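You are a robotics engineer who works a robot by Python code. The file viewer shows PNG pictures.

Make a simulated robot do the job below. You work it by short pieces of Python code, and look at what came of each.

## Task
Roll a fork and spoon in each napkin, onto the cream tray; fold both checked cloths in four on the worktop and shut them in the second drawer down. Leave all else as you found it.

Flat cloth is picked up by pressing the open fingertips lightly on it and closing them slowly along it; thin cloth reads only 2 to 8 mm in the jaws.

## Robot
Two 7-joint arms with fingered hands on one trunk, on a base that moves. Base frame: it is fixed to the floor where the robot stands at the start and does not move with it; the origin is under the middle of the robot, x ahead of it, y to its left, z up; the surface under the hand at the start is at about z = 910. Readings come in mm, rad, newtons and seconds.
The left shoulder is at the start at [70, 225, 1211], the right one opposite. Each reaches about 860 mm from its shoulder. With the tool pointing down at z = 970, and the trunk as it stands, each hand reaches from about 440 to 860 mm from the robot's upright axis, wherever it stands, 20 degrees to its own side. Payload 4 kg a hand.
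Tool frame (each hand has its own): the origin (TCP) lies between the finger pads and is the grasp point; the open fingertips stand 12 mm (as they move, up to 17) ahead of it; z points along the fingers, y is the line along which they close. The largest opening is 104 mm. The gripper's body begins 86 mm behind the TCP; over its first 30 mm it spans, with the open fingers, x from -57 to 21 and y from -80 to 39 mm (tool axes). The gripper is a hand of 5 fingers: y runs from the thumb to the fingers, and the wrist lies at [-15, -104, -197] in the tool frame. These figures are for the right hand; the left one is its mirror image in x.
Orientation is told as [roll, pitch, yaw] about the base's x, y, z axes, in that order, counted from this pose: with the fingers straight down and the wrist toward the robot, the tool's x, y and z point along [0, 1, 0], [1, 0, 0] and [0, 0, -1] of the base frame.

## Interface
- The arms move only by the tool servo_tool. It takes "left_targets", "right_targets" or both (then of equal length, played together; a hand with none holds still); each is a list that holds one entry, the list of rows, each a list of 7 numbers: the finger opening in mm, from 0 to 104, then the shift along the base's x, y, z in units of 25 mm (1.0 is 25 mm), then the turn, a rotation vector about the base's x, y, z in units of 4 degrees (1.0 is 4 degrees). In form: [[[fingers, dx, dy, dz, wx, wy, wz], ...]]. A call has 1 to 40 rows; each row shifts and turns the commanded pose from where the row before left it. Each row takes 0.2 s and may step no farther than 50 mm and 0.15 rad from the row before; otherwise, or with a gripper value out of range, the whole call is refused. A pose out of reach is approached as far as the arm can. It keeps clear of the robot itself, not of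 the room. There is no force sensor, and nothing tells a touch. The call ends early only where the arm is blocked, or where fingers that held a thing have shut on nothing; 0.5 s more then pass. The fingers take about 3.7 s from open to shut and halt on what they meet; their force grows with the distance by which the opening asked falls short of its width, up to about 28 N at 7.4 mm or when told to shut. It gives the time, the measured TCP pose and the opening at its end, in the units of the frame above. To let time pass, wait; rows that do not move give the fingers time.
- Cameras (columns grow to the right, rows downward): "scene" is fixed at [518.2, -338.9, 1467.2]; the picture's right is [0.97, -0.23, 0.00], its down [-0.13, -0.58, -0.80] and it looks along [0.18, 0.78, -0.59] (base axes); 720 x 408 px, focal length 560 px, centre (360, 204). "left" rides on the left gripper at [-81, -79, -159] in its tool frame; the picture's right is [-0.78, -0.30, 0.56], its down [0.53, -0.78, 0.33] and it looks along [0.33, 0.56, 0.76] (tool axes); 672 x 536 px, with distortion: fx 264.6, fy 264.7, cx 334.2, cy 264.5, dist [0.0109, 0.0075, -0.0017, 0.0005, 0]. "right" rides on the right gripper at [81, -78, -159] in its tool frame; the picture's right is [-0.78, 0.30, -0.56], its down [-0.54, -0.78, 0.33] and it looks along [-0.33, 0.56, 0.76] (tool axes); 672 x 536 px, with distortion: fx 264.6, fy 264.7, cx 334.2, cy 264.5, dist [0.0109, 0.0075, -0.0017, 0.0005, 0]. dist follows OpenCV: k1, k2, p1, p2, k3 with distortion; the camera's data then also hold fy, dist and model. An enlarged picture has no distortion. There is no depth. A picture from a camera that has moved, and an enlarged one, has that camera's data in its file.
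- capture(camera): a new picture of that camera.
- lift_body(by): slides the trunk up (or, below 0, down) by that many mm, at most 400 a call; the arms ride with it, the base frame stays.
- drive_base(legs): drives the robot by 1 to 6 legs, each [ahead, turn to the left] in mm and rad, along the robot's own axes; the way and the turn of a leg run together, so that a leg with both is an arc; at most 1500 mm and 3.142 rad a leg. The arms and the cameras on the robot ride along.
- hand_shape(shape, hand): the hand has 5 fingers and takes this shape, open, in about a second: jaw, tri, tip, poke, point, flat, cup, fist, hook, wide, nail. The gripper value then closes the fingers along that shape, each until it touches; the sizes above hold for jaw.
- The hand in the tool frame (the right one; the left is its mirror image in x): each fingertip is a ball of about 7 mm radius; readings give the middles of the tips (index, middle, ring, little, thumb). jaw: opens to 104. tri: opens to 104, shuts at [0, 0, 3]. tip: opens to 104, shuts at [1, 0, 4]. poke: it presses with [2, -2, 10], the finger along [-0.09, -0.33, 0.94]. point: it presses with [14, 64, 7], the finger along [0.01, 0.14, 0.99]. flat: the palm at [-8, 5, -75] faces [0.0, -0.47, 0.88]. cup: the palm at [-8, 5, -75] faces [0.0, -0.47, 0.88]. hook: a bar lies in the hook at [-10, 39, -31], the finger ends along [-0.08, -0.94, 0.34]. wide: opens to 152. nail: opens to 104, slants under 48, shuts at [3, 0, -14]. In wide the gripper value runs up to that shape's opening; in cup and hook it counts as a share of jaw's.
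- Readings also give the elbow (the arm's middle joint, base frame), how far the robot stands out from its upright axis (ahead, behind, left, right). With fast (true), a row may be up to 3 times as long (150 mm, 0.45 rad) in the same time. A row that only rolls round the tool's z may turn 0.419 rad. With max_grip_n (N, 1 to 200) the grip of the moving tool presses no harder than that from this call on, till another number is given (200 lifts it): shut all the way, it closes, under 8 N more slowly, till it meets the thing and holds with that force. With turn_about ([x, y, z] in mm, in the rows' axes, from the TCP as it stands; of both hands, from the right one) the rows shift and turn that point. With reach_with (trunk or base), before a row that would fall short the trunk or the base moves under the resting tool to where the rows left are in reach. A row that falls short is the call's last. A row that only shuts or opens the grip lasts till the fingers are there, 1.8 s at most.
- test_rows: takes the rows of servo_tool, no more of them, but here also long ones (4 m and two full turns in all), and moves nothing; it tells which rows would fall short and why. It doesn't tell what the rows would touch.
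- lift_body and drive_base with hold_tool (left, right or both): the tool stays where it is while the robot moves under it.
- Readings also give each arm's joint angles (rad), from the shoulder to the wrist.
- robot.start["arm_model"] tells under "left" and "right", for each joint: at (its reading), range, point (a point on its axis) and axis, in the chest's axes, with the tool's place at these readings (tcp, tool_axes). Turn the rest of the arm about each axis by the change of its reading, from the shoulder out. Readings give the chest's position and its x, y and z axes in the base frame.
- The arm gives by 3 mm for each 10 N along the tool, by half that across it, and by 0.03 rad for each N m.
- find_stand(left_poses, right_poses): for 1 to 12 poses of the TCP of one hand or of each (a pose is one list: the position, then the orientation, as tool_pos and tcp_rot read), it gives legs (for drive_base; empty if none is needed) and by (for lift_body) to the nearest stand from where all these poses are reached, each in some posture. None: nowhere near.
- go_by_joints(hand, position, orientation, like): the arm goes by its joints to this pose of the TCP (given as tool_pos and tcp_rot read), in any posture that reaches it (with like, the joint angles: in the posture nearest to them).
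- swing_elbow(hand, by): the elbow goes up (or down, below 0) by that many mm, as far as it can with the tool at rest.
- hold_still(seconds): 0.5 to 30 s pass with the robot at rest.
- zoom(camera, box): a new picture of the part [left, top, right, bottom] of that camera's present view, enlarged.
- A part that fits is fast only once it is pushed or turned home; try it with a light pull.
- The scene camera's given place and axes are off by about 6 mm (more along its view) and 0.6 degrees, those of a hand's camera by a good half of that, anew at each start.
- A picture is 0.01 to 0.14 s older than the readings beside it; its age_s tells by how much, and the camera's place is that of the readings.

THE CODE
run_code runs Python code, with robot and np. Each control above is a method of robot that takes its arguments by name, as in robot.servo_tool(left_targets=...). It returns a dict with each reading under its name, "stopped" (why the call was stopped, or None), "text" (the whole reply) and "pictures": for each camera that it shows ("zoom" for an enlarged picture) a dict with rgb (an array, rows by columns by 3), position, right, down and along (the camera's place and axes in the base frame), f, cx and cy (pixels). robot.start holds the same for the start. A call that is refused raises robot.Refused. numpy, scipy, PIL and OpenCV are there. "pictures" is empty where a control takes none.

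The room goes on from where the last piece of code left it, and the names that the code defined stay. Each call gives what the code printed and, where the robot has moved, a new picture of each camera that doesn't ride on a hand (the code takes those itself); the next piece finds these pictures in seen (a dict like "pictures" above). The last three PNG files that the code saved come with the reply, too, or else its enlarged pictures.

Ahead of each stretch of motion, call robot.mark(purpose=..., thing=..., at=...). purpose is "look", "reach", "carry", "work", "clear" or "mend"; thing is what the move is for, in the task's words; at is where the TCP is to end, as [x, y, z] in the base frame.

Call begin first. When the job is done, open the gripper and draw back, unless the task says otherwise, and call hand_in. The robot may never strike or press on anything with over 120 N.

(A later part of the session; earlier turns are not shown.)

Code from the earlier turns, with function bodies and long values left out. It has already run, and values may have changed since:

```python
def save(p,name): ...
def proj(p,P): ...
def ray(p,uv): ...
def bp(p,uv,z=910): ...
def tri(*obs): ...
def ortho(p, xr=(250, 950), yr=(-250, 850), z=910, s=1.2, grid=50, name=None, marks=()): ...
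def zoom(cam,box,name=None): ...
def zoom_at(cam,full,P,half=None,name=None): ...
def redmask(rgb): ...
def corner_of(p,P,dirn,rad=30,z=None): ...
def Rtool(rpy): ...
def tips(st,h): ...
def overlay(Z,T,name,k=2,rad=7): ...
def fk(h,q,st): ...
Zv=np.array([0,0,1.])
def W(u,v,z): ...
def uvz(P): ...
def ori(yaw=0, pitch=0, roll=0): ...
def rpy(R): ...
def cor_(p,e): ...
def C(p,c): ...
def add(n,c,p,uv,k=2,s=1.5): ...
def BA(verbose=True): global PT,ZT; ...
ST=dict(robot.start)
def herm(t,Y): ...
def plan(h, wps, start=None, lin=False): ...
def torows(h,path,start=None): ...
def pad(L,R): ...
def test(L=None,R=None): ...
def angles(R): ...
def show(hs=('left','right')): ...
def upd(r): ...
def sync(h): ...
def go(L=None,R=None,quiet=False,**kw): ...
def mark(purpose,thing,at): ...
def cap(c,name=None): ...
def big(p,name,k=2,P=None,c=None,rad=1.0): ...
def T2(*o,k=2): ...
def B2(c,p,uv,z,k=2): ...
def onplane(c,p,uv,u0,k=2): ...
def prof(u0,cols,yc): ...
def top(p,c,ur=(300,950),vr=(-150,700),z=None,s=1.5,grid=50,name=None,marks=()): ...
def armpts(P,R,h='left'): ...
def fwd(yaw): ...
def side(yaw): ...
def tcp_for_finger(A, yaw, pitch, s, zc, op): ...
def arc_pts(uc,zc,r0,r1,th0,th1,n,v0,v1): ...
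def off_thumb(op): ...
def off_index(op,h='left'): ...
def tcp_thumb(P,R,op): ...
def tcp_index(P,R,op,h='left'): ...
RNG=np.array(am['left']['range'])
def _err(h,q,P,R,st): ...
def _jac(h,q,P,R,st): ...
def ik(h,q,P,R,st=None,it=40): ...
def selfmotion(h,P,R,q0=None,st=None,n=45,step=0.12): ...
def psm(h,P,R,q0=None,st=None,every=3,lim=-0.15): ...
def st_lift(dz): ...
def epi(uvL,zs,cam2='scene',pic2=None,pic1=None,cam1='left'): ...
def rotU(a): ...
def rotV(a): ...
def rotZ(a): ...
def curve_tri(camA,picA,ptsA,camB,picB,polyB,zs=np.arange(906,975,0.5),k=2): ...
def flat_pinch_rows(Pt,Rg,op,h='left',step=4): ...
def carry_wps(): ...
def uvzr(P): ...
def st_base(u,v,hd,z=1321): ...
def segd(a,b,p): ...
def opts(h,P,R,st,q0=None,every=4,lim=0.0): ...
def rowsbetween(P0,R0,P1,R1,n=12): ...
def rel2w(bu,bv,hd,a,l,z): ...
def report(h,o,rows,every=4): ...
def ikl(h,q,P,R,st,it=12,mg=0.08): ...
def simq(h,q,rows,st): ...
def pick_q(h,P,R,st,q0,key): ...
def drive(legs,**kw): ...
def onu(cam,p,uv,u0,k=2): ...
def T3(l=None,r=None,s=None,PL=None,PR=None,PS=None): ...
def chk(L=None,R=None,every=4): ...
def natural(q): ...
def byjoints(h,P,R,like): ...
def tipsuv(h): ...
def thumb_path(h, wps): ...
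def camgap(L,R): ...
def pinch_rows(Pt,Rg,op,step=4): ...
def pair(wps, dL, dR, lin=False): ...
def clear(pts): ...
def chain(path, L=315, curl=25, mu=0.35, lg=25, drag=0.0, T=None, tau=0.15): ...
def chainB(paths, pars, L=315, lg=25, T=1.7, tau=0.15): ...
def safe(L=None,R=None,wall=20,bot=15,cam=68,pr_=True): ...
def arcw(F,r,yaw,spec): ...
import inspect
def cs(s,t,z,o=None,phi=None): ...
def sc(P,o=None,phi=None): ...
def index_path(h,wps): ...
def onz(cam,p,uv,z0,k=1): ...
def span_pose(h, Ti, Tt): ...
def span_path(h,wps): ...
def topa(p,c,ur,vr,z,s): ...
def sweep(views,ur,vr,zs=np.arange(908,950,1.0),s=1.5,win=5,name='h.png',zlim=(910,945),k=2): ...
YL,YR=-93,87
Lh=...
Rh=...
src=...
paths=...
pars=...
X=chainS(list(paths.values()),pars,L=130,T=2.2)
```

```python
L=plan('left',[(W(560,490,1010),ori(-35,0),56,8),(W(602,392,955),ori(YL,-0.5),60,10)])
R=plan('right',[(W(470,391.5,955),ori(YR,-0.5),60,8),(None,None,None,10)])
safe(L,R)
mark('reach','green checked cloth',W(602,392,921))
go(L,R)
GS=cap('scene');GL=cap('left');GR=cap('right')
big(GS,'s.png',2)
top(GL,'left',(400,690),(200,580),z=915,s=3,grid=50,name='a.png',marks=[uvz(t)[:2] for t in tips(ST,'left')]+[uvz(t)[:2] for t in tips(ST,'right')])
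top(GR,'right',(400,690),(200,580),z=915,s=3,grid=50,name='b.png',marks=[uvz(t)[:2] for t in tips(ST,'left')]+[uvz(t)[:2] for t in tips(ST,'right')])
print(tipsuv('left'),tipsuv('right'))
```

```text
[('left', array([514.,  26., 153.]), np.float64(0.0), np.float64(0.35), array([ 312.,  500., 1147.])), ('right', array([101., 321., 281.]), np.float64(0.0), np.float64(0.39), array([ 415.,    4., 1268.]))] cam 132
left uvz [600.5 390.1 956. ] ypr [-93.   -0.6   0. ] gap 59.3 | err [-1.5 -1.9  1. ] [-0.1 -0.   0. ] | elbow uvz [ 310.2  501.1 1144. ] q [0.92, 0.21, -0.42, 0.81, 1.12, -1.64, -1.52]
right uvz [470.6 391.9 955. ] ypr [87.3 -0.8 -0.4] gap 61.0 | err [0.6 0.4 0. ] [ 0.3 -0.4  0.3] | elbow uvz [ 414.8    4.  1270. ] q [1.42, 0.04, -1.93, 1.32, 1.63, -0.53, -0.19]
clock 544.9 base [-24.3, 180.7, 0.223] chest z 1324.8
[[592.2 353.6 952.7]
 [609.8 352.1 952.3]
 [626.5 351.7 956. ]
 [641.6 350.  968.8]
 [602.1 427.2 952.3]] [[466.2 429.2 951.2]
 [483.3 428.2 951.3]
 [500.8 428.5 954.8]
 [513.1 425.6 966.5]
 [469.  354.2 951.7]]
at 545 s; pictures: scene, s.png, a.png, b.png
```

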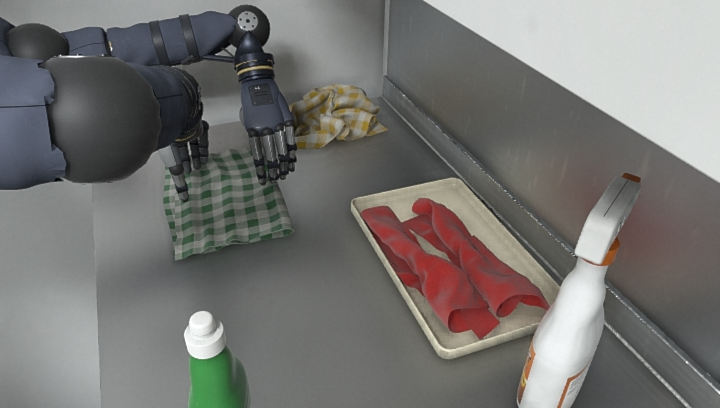

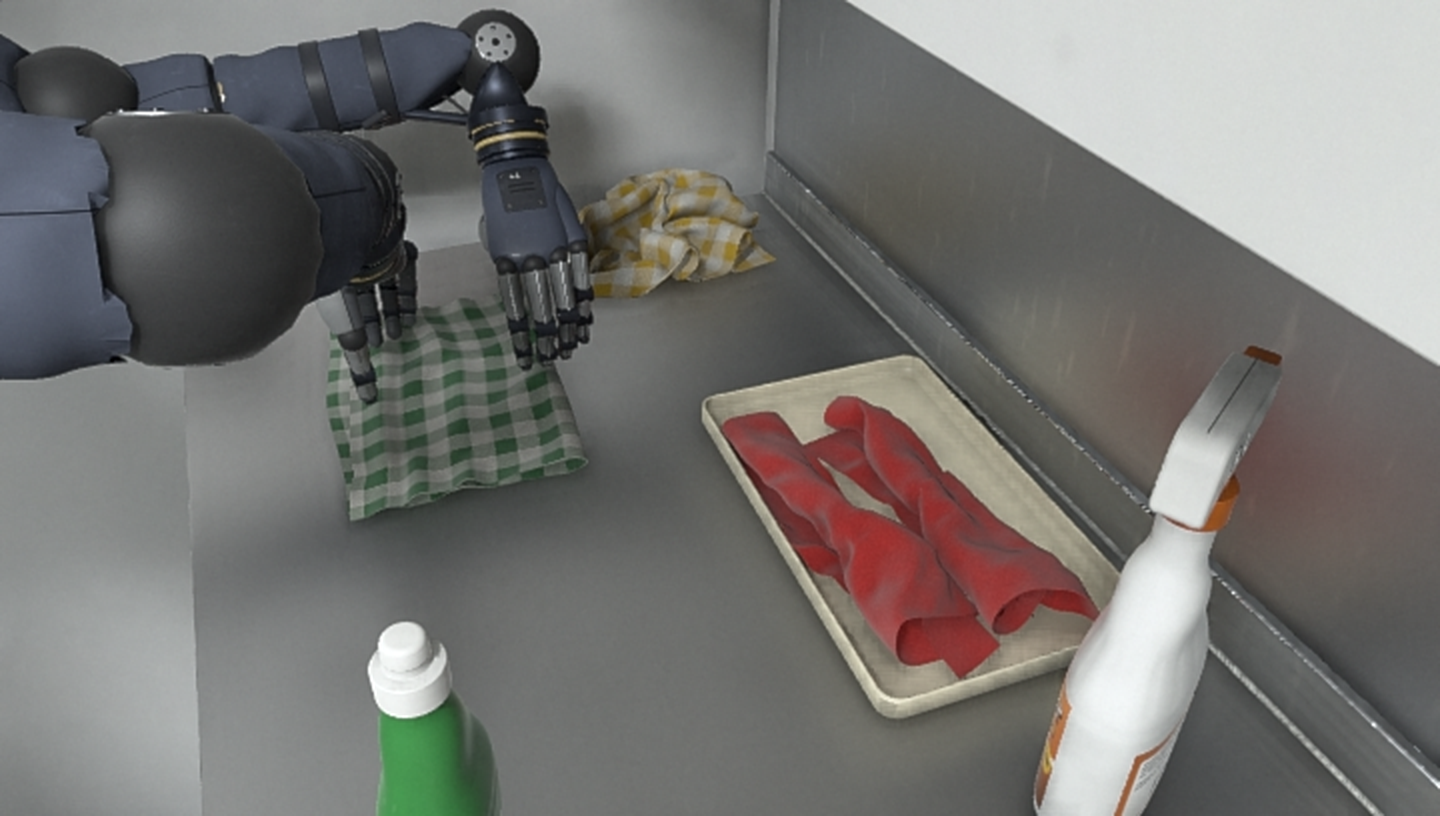

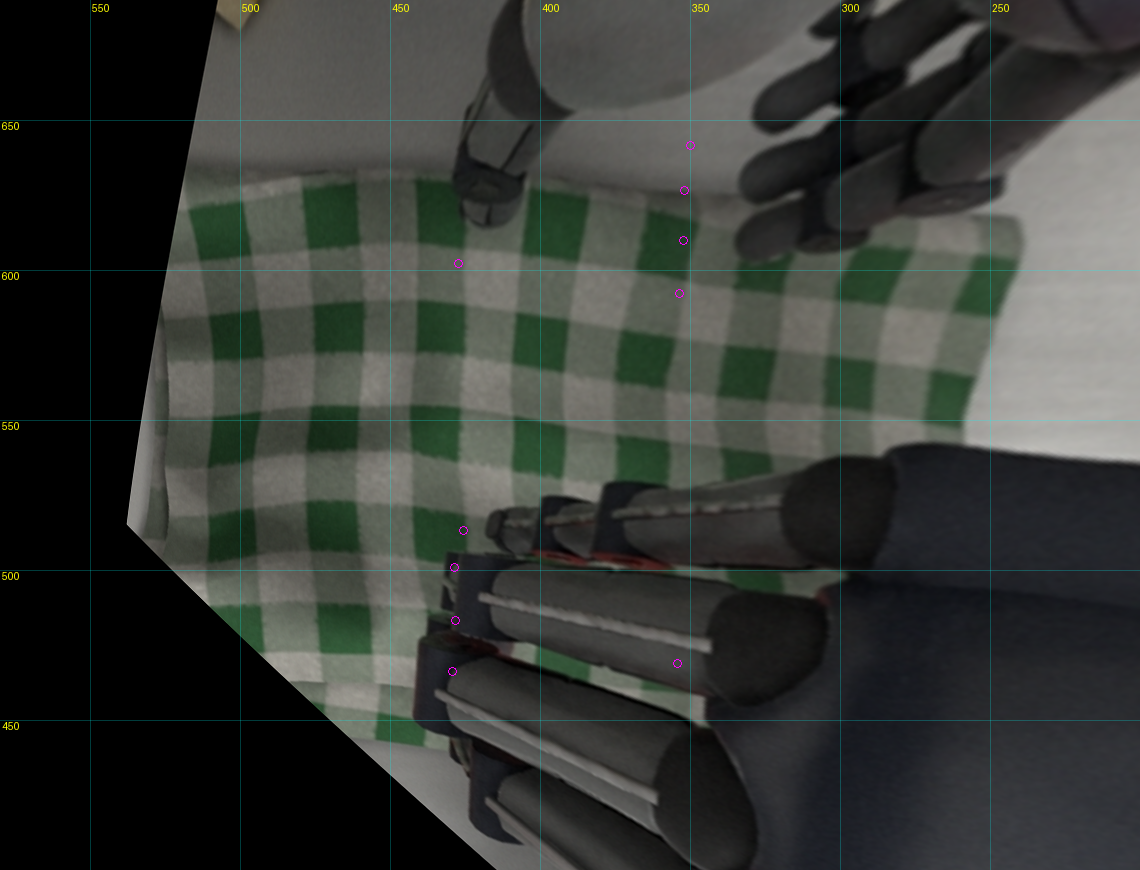

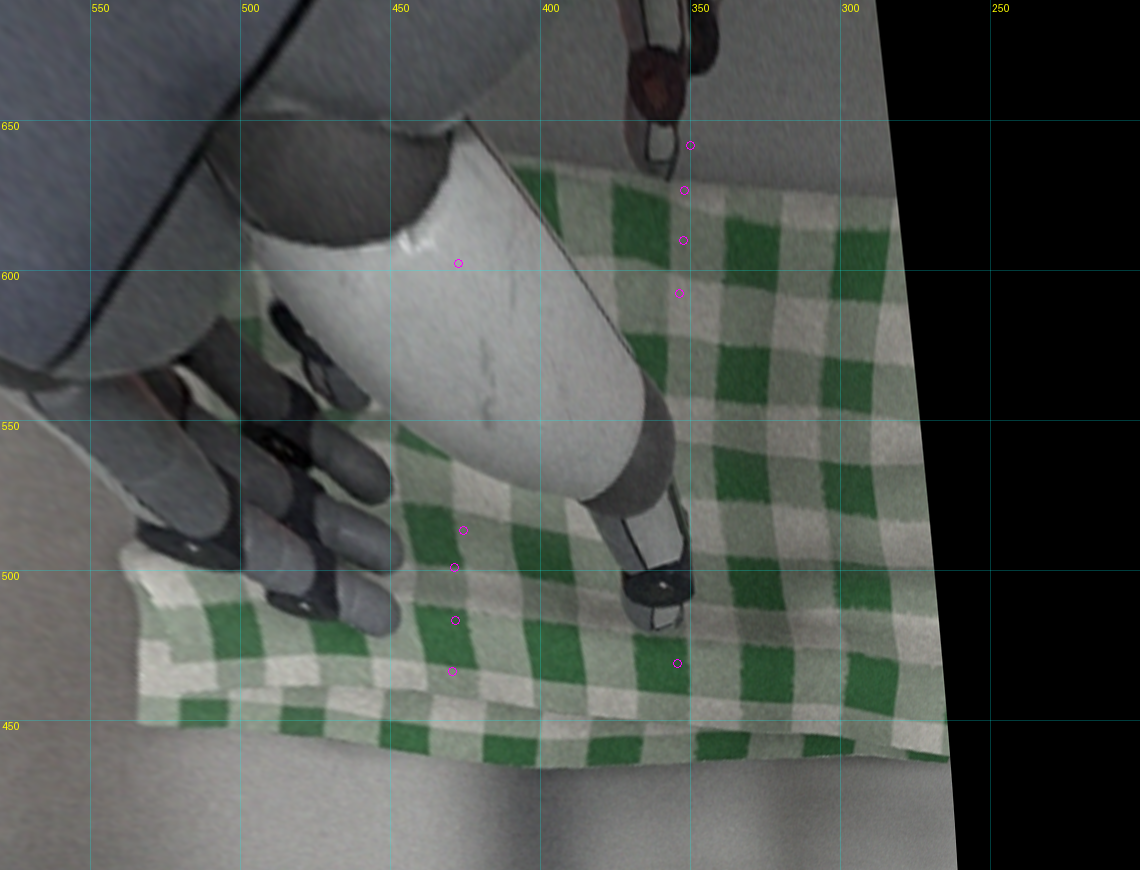

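```python
def sym_pinch(c,Rg,op,z=921.0,step=4,down=3):
    P=W(c[0],c[1],z); rows=[];o=op
    while o-step>10:
        o-=step; rows.append((P,Rg,o))
    return rows+[(P+Zv*0.8,Rg,8),(P+Zv*0.8,Rg,0),(P+Zv*0.8,Rg,0),(P+Zv*3.3,Rg,0)]
cL=(601.5,392); cR=(474,391.5)
RL=ori(YL,-0.5); RR=ori(YR,-0.3)
L=plan('left',[(W(*cL,920.6),RL,60,4),(None,None,None,1)])+sym_pinch(cL,RL,60,920.6)
R=plan('right',[(W(*cR,921.2),RR,60,4),(None,None,None,1)])+sym_pinch(cR,RR,60,921.2)
safe(L,R)
mark('work','green checked cloth',W(*cL,921))
go(L,R,max_grip_n=12)
GS=cap('scene');GL=cap('left');GR=cap('right')
zoom('scene',(150,130,330,280),'s.png');big(GL,'l.png',2);big(GR,'r.png',2)
```

```text
[('left', array([507.,  90., 175.]), np.float64(0.0), np.float64(0.38), array([ 312.,  495., 1143.])), ('right', array([ 95., 321., 277.]), np.float64(0.0), np.float64(0.41), array([ 410.,   11., 1248.]))] cam 210
left uvz [600.1 391.1 925.3] ypr [-92.9  -0.6   0. ] gap 11.0 | err [-1.4 -0.9  1.4] [-0.1 -0.   0.1] | elbow uvz [ 310.5  495.  1143. ] q [0.92, 0.19, -0.43, 0.71, 1.1, -1.58, -1.6]
right uvz [474.4 391.9 924.8] ypr [87.2 -0.3 -0.2] gap 10.6 | err [0.4 0.4 0.3] [ 0.  -0.2  0.2] | elbow uvz [ 409.7   11.7 1249. ] q [1.36, 0.01, -1.94, 1.23, 1.66, -0.51, -0.27]
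clock 550.9 base [-24.3, 180.7, 0.223] chest z 1326.7
at 551 s; pictures: scene, s.png, l.png, r.png
```

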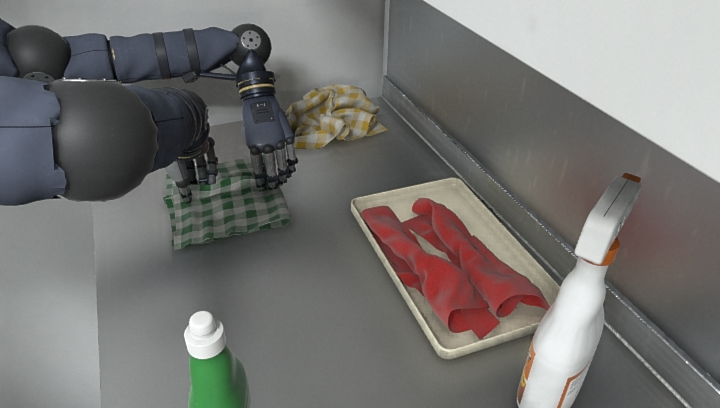

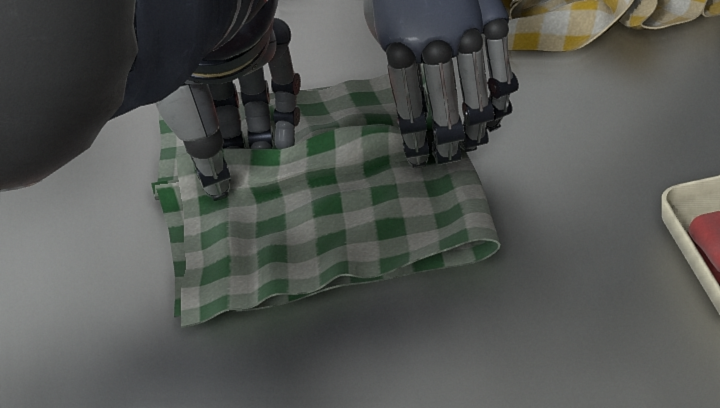

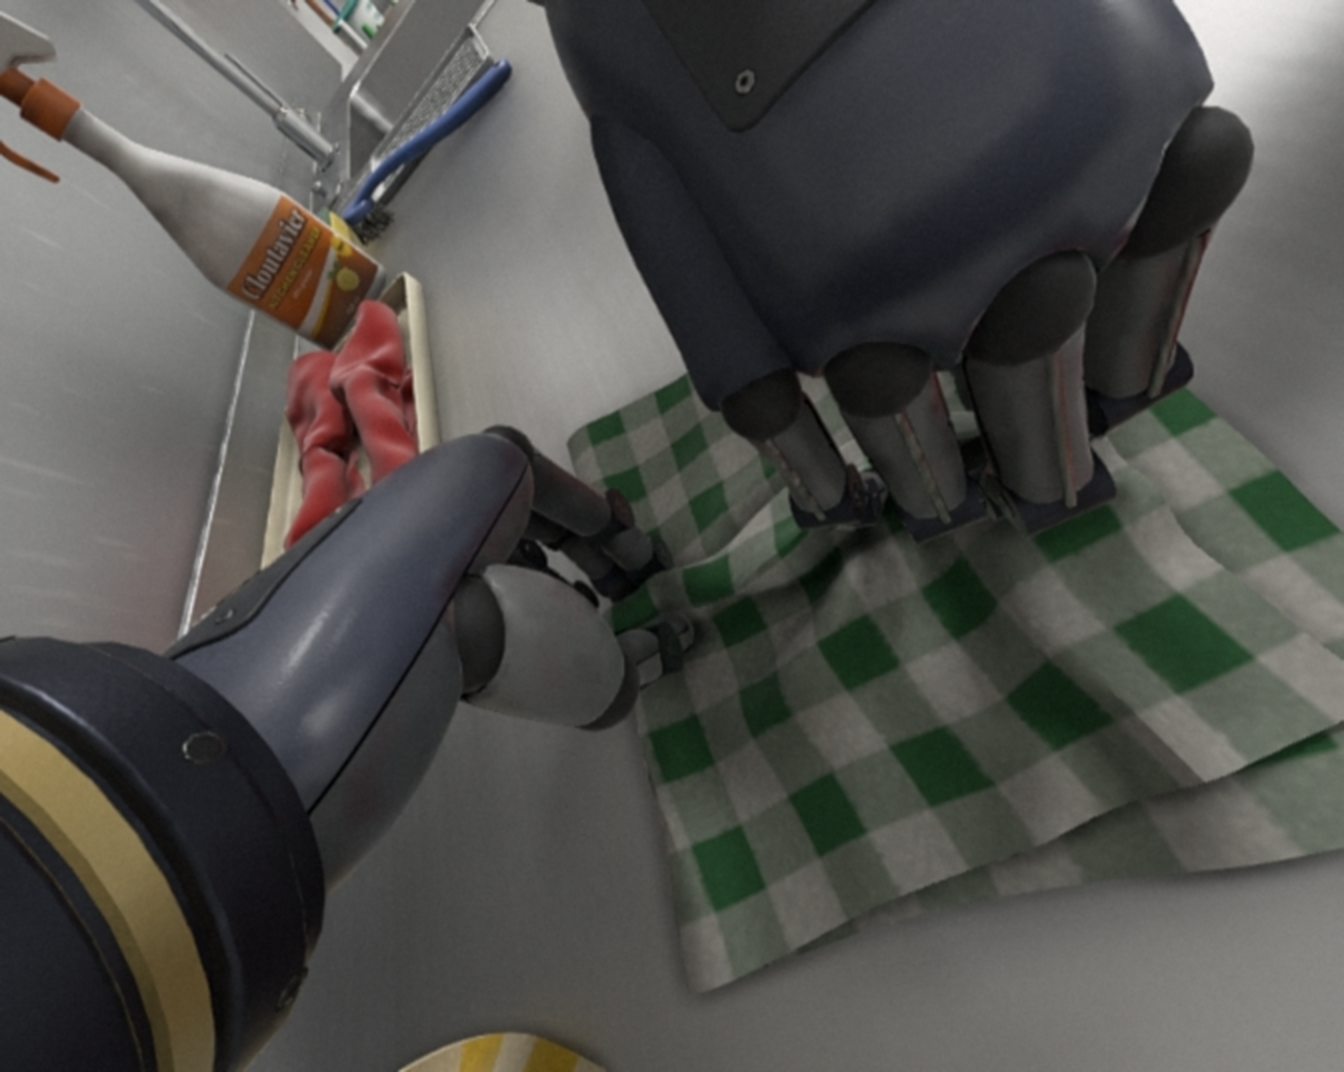

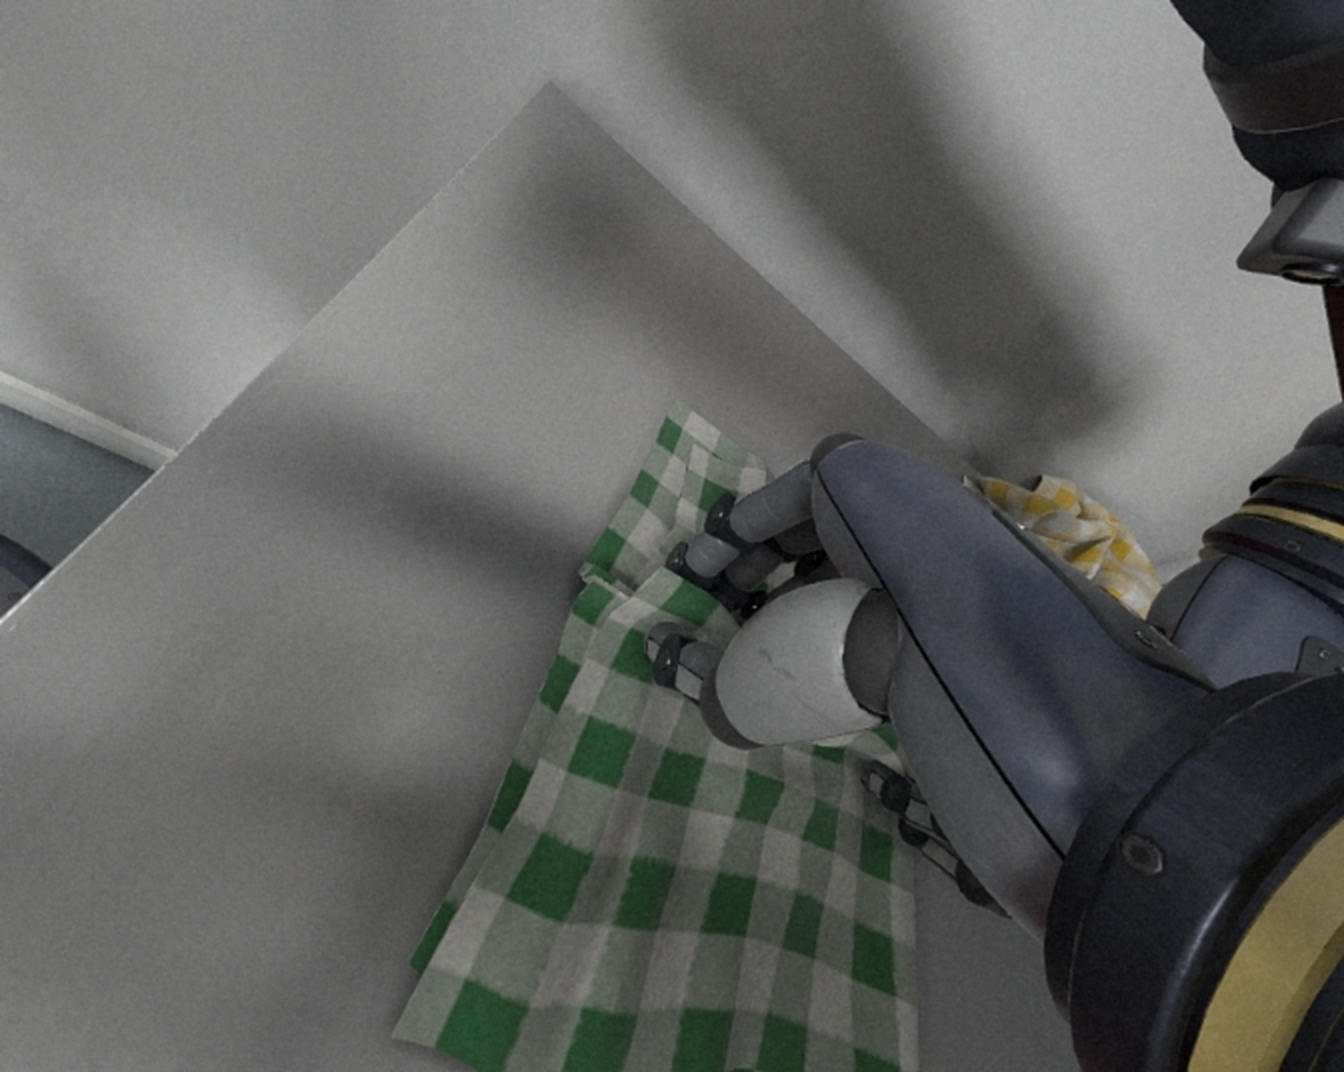

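```python
print([onz('right',GR,x,913,2).round(0).tolist() for x in ((393,1038),(412,965),(678,400),(690,442))])
print([onz('left',GL,x,913,2).round(0).tolist() for x in ((700,992),(570,440))])
L=plan('left',[(W(601.5,392,960),RL,0,3),(W(603,392,1056),RL,0,5)])
R=plan('right',[(W(474,391.5,960),RR,0,3),(W(473,391.5,1056),RR,0,5)])
safe(L,R)
mark('work','green checked cloth',L[-1][0])
go(L,R)
GS=cap('scene');GL=cap('left');GR=cap('right')
zoom('scene',(150,60,330,260),'s.png');big(GL,'l.png',2);big(GR,'r.png',2)
```

```text
[[439.0, 277.0, 913.0], [437.0, 289.0, 913.0], [450.0, 504.0, 913.0], [463.0, 487.0, 913.0]]
[[640.0, 491.0, 913.0], [621.0, 261.0, 913.0]]
[('left', array([509.,  79., 177.]), np.float64(0.0), np.float64(0.2), array([ 324.,  511., 1173.])), ('right', array([ 99., 321., 285.]), np.float64(0.0), np.float64(0.42), array([ 421.,   -9., 1332.]))] cam 209
left uvz [ 601.8  390.6 1057.6] ypr [-92.9  -0.6   0. ] gap 9.0 | err [-1.2 -1.4  1.6] [-0.1 -0.   0.1] | elbow uvz [ 322.7  511.6 1171. ] q [1.01, 0.24, -0.38, 0.98, 1.15, -1.81, -1.34]
right uvz [ 474.   392.  1056.9] ypr [87.2 -0.3 -0.2] gap 7.8 | err [1.  0.5 0.9] [ 0.  -0.2  0.2] | elbow uvz [ 421.2   -8.9 1331. ] q [1.6, 0.08, -1.84, 1.43, 1.72, -0.67, -0.14]
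clock 553.2 base [-24.3, 180.7, 0.223] chest z 1326.6
at 554 s; pictures: scene, s.png, l.png, r.png
```

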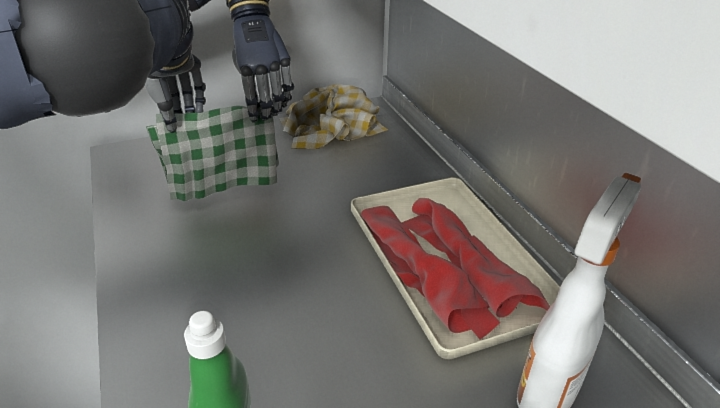

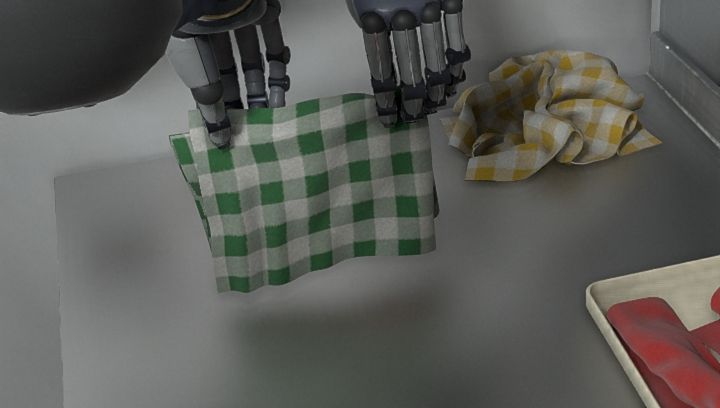

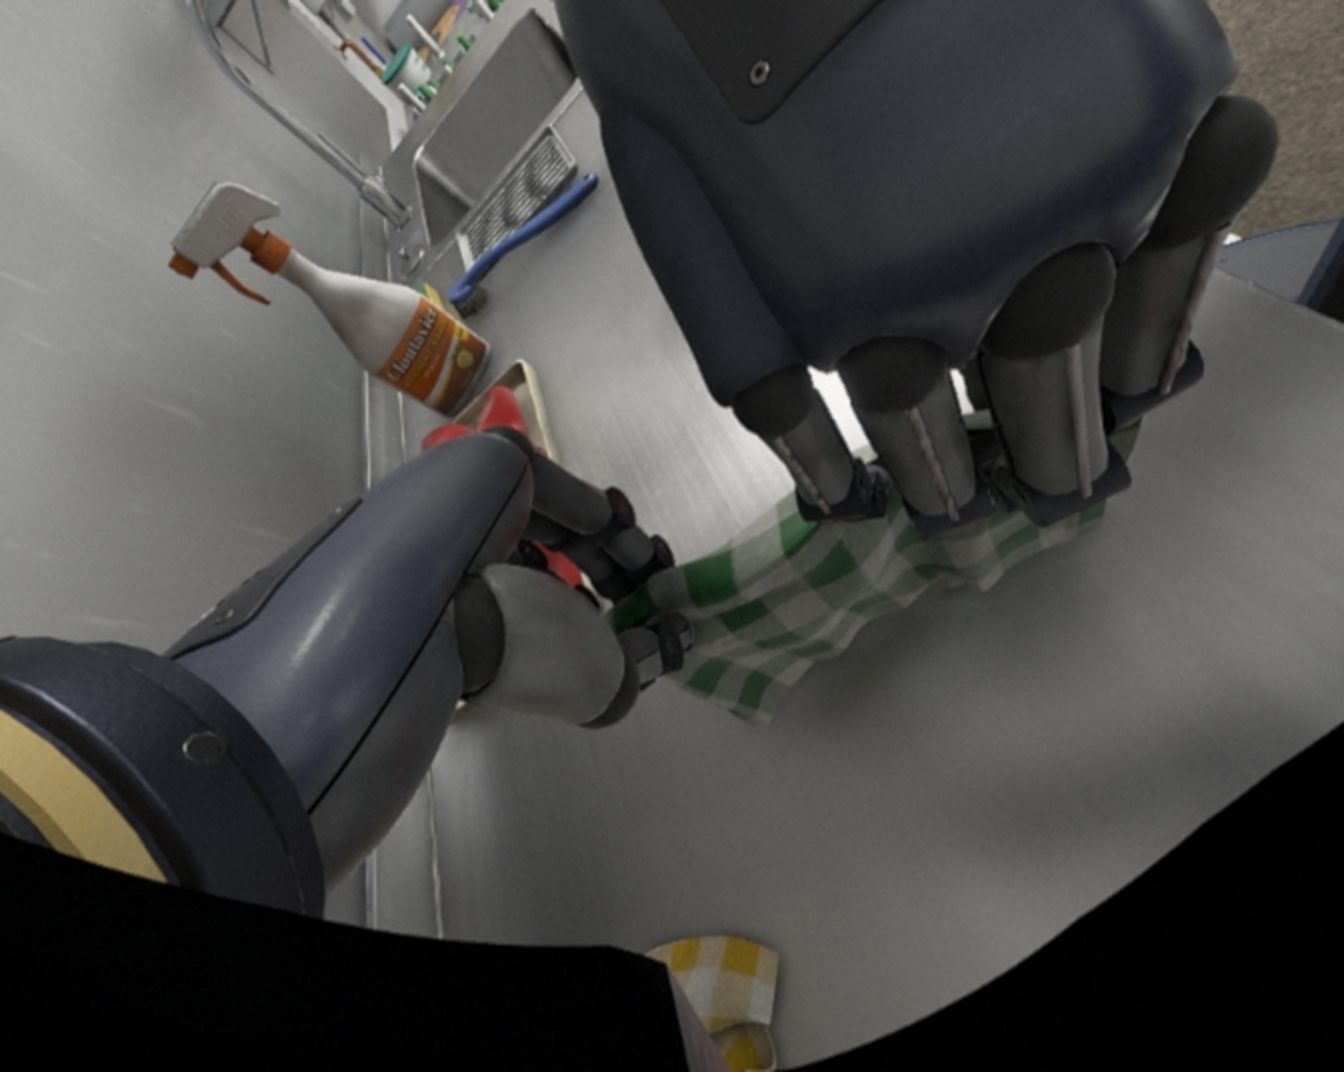

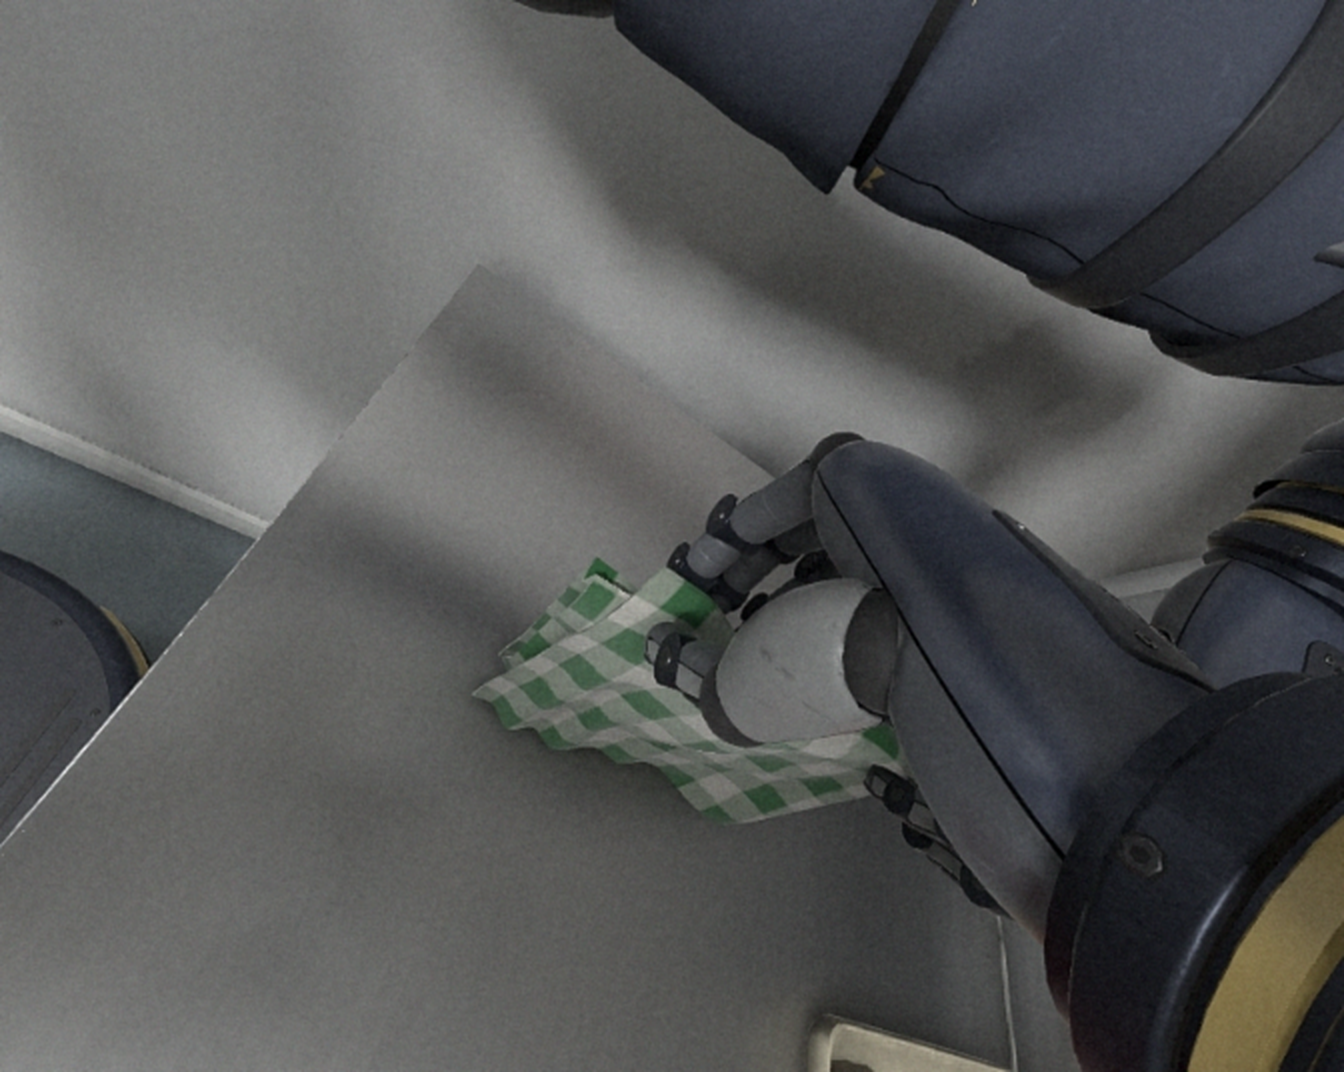

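```python
zs=zoom('scene',(150,60,330,260))
print(T2(('right',GR,(473/2,693/2)),('scene',zs,(217,292)),k=1),T2(('right',GR,(725/2,825/2)),('scene',zs,(436,250)),k=1))
print(T2(('right',GR,(668/2,566/2)),('scene',zs,(190,110)),k=1))
def sweep_rows(path,v0=392):
    L=[(W(603,v0-d,z),RL,0) for d,z in path]; R=[(W(473,v0-0.5-d,z),RR,0) for d,z in path]; return L,R
L,R=sweep_rows([(105,1015),(165,966),(186,938)])
safe(L,R); chk(L,R,1)
```

```text
(array([445.1, 371.4, 932.2]), array([0.4, 0.4])) (array([615.4, 358.7, 936.3]), array([3.5, 3.5]))
(array([ 456.2,  406. , 1071.8]), array([0.2, 0.2]))
[('left', array([358., 134., 178.]), np.float64(0.0), np.float64(0.3), array([ 326.,  399., 1148.])), ('right', array([ 42., 426., 309.]), np.float64(0.0), np.float64(0.58), array([ 393., -162., 1277.]))] cam 211
left
  tcp [ 603.  287. 1015.] elb [ 325.  456. 1152.] wr [ 624.  392. 1211.] q [ 1.   0.1 -0.5  1.   1.1 -1.7 -1.3] m 0.35 j6 e 0.000 gaps [445. 134. 184.]
  tcp [603. 227. 966.] elb [ 325.  417. 1146.] wr [ 624.  332. 1162.] q [ 0.9 -0.  -0.5  0.8  1.  -1.5 -1.3] m 0.36 j2 e 0.000 gaps [383. 173. 178.]
  tcp [603. 206. 938.] elb [ 326.  399. 1148.] wr [ 623.  311. 1134.] q [ 0.9 -0.1 -0.5  0.7  1.  -1.4 -1.4] m 0.30 j2 e 0.000 gaps [358. 191. 180.]
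right
  tcp [ 473.  286. 1015.] elb [ 415. -103. 1319.] wr [ 482.  180. 1212.] q [ 1.6  0.4 -1.9  1.7  1.7 -0.6 -0.2] m 0.64 j3 e 0.000 gaps [118. 426. 351.]
  tcp [473. 227. 966.] elb [ 400. -149. 1293.] wr [ 482.  120. 1163.] q [ 1.5  0.5 -2.   1.7  1.6 -0.5 -0.3] m 0.59 j3 e 0.000 gaps [ 67. 486. 325.]
  tcp [473. 206. 938.] elb [ 393. -162. 1277.] wr [ 482.   99. 1135.] q [ 1.4  0.5 -2.   1.7  1.6 -0.5 -0.4] m 0.58 j3 e 0.000 gaps [ 42. 507. 309.]
at 555 s; pictures: 826_zoom.png
```

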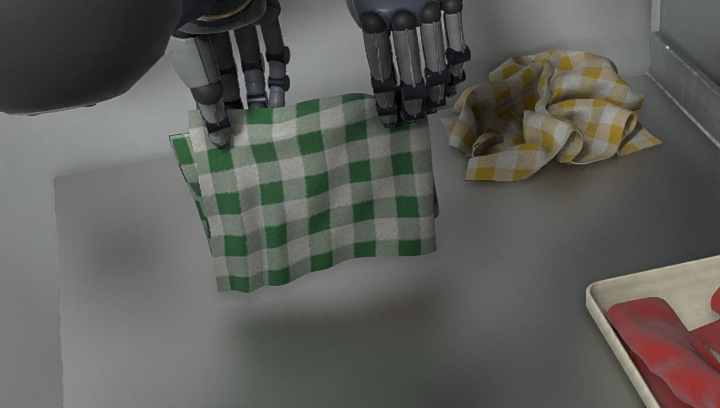

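```python
L,R=sweep_rows([(105,1010),(162,964),(182,944)])
safe(L,R)
mark('work','green checked cloth',L[-1][0])
go(L,R,fast=True)
GS=cap('scene');GL=cap('left');GR=cap('right')
zoom('scene',(160,130,360,300),'s.png');big(GL,'l.png',2);big(GR,'r.png',2)
```

```text
[('left', array([363., 134., 177.]), np.float64(0.0), np.float64(0.32), array([ 325.,  403., 1147.])), ('right', array([ 47., 426., 313.]), np.float64(0.0), np.float64(0.58), array([ 394., -159., 1281.]))] cam 211
left uvz [601.1 210.1 945. ] ypr [-92.9  -0.5   0. ] gap 9.0 | err [-1.9  0.1  1. ] [-0.  -0.   0.1] | elbow uvz [ 326.6  415.3 1148. ] q [0.95, -0.04, -0.63, 0.75, 1.11, -1.42, -1.31]
right uvz [473.5 211.5 945.1] ypr [87.2 -0.4 -0.2] gap 6.4 | err [0.5 2.  1.1] [ 0.1 -0.2  0.2] | elbow uvz [ 395.5 -156.8 1283. ] q [1.45, 0.53, -1.99, 1.69, 1.65, -0.48, -0.39]
clock 556.8 base [-24.3, 180.7, 0.221] chest z 1325.9
at 557 s; pictures: scene, s.png, l.png, r.png
```

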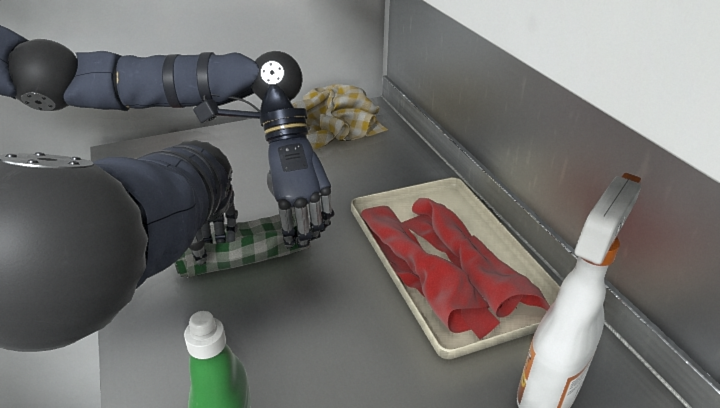

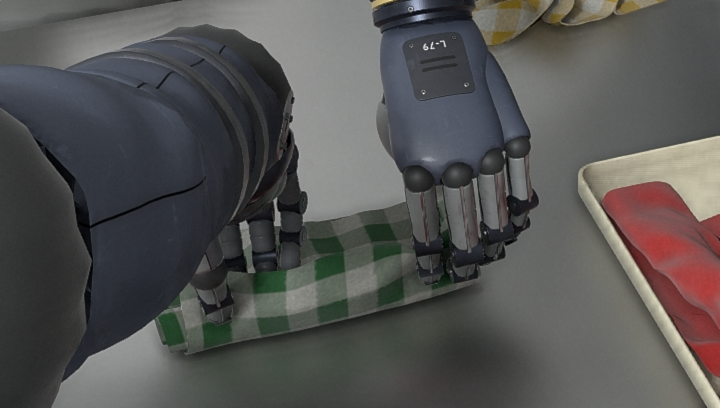

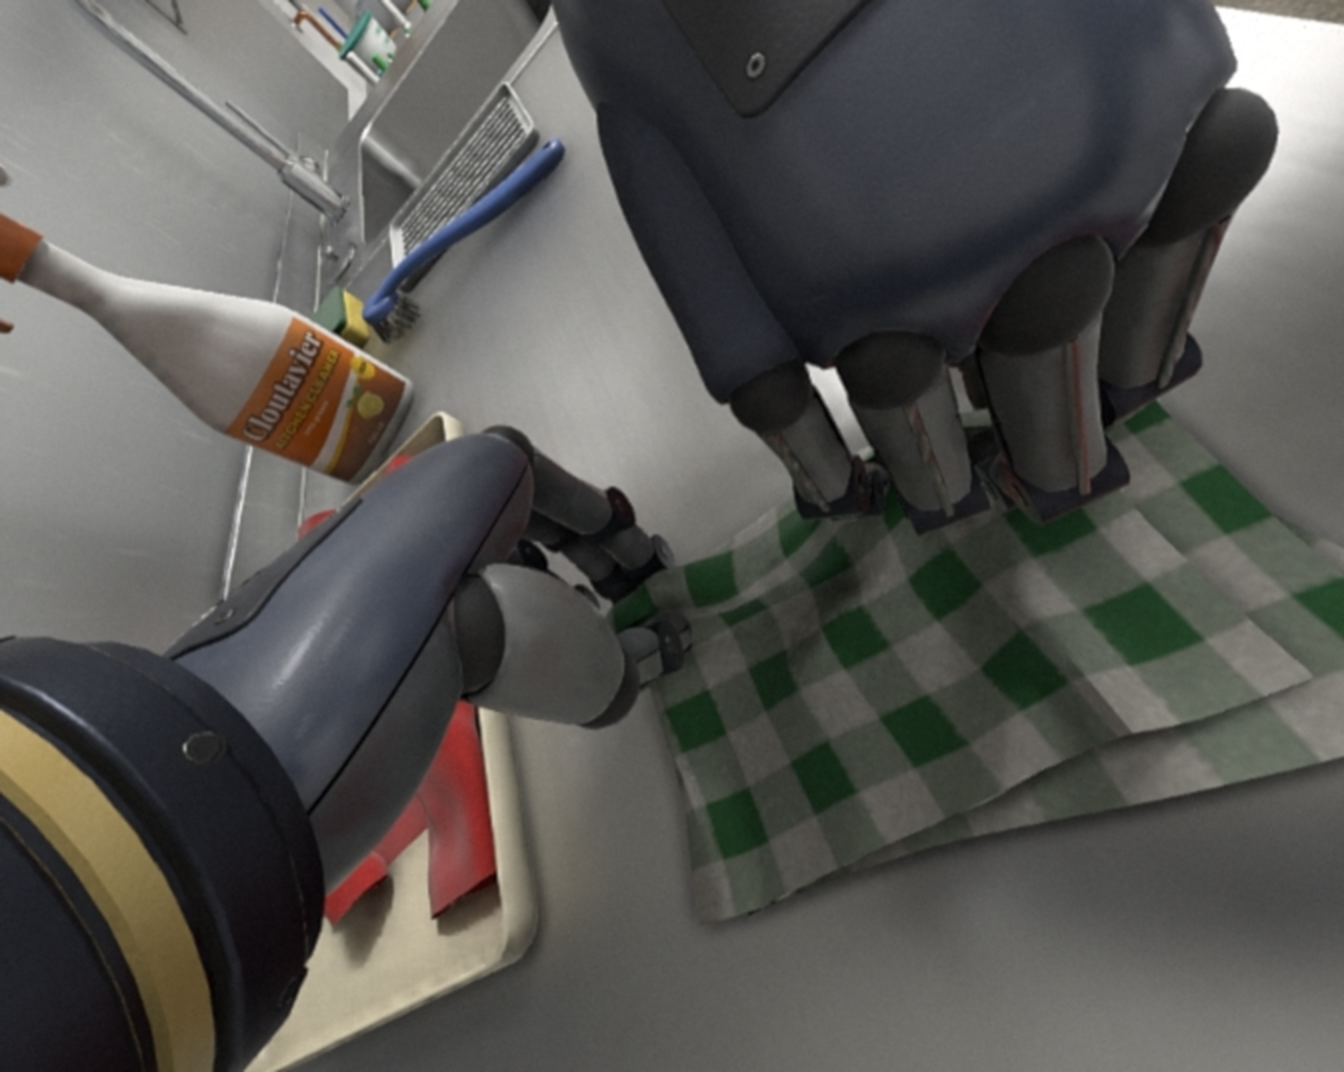

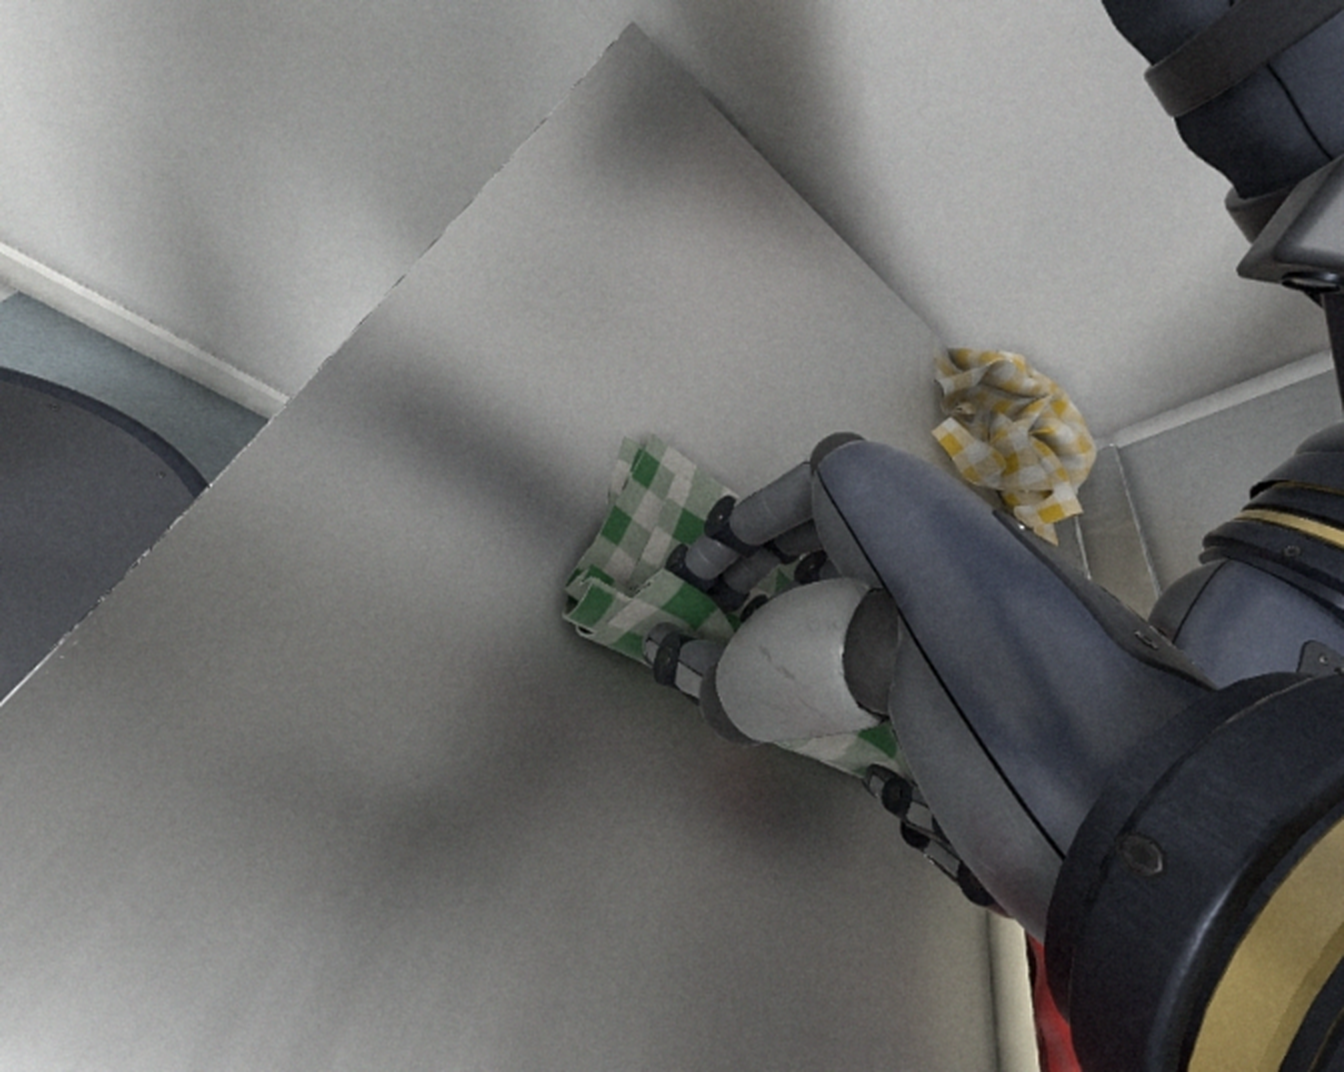

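```python
zr=zoom('right',(265,200,385,330),'r.png'); zl=zoom('left',(300,300,672,480),'l.png')
top(GR,'right',(400,690),(150,380),z=915,s=3,grid=50,name='b.png')
```

```text
at 557 s; pictures: r.png, l.png, b.png
```

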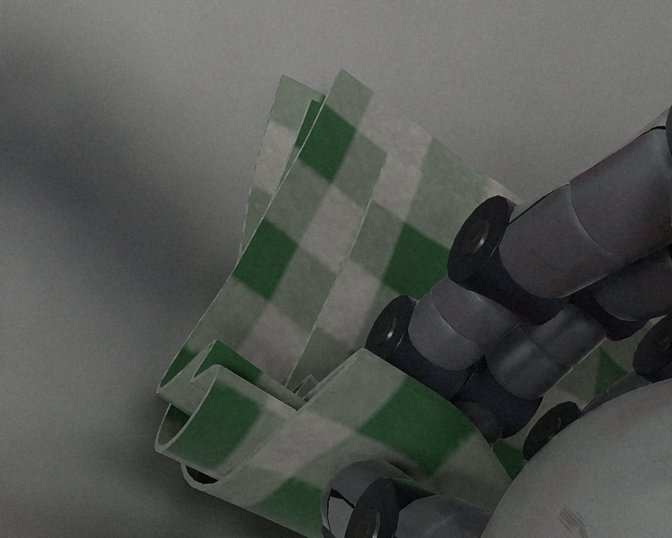

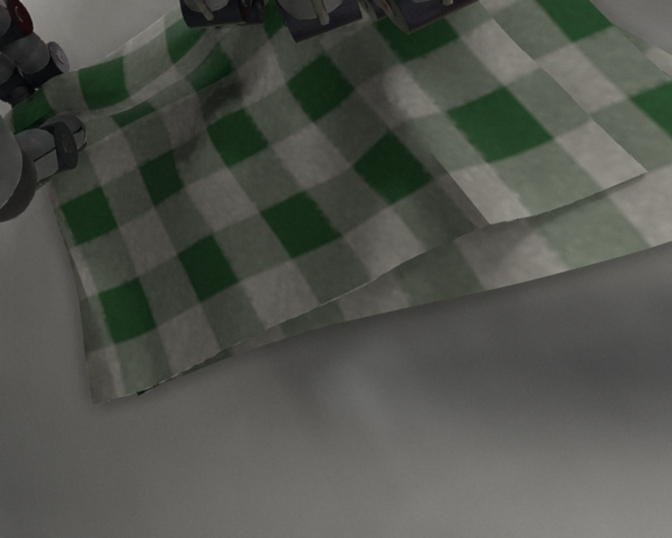

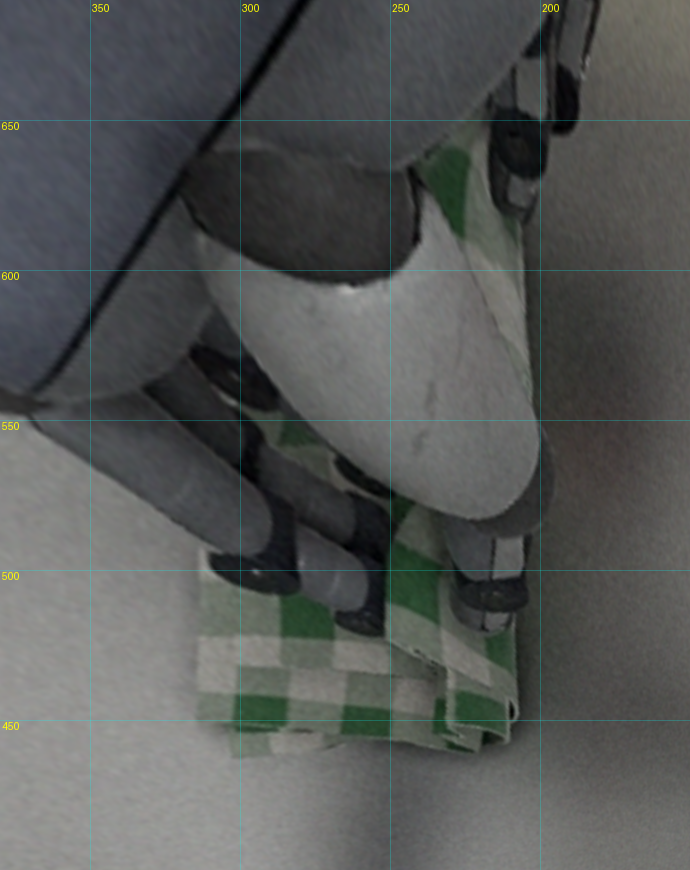

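```python
RL2=ori(YL,14); RR2=ori(YR,-6)
L=plan('left',[(W(603,198,937),RL2,0,3),(W(603,192,938),RL2,16,3),(W(603,182,944),RL2,40,4),(W(603,190,985),ori(YL,6),50,3)])
R=plan('right',[(W(473,198,937),RR2,0,3),(W(473,192,938),RR2,16,3),(W(473,184,944),RR2,40,4),(W(478,205,985),ori(YR,-2),50,3)])
safe(L,R)
```

```text
[('left', array([299., 184., 187.]), np.float64(0.0), np.float64(0.22), array([ 339.,  398., 1170.])), ('right', array([ 15., 510., 293.]), np.float64(0.0), np.float64(0.58), array([ 390., -176., 1300.]))] cam 186
at 557 s; pictures: none, as the robot has not moved
```

```python
RR2=ori(YR-6,2)
L=plan('left',[(W(603,202,937),RL2,0,3),(W(603,197,938),RL2,16,3),(W(603,189,944),RL2,40,4),(W(603,198,990),ori(YL,6),50,3)])
R=plan('right',[(W(473,202,937),RR2,0,3),(W(473,197,938),RR2,16,3),(W(473,191,945),RR2,40,4),(W(476,205,990),RR2,50,3)])
safe(L,R,bot=25)
mark('clear','green checked cloth',L[-1][0])
go(L,R)
GS=cap('scene');GL=cap('left');GR=cap('right')
zoom('scene',(160,130,360,300),'s.png');big(GL,'l.png',2);big(GR,'r.png',2)
```

```text
[('left', array([305., 184., 187.]), np.float64(0.0), np.float64(0.24), array([ 339.,  404., 1169.])), ('right', array([ 49., 500., 317.]), np.float64(0.0), np.float64(0.5), array([ 396., -164., 1322.]))] cam 174
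left uvz [601.3 198.7 990.8] ypr [-93.    6.    0.1] gap 48.8 | err [-1.7  0.7  0.8] [ 0.  -0.1  0. ] | elbow uvz [ 353.1  441.2 1203. ] q [1.16, 0.05, -1.12, 0.84, 1.46, -1.32, -1.09]
right uvz [476.8 205.8 990.3] ypr [81.2  1.9  0.1] gap 48.3 | err [0.8 0.8 0.3] [0.1 0.1 0.2] | elbow uvz [ 395.6 -163.9 1319. ] q [1.57, 0.56, -2.0, 1.79, 1.56, -0.54, -0.12]
clock 560.6 base [-24.3, 180.7, 0.223] chest z 1326.2
at 561 s; pictures: scene, s.png, l.png, r.png
```

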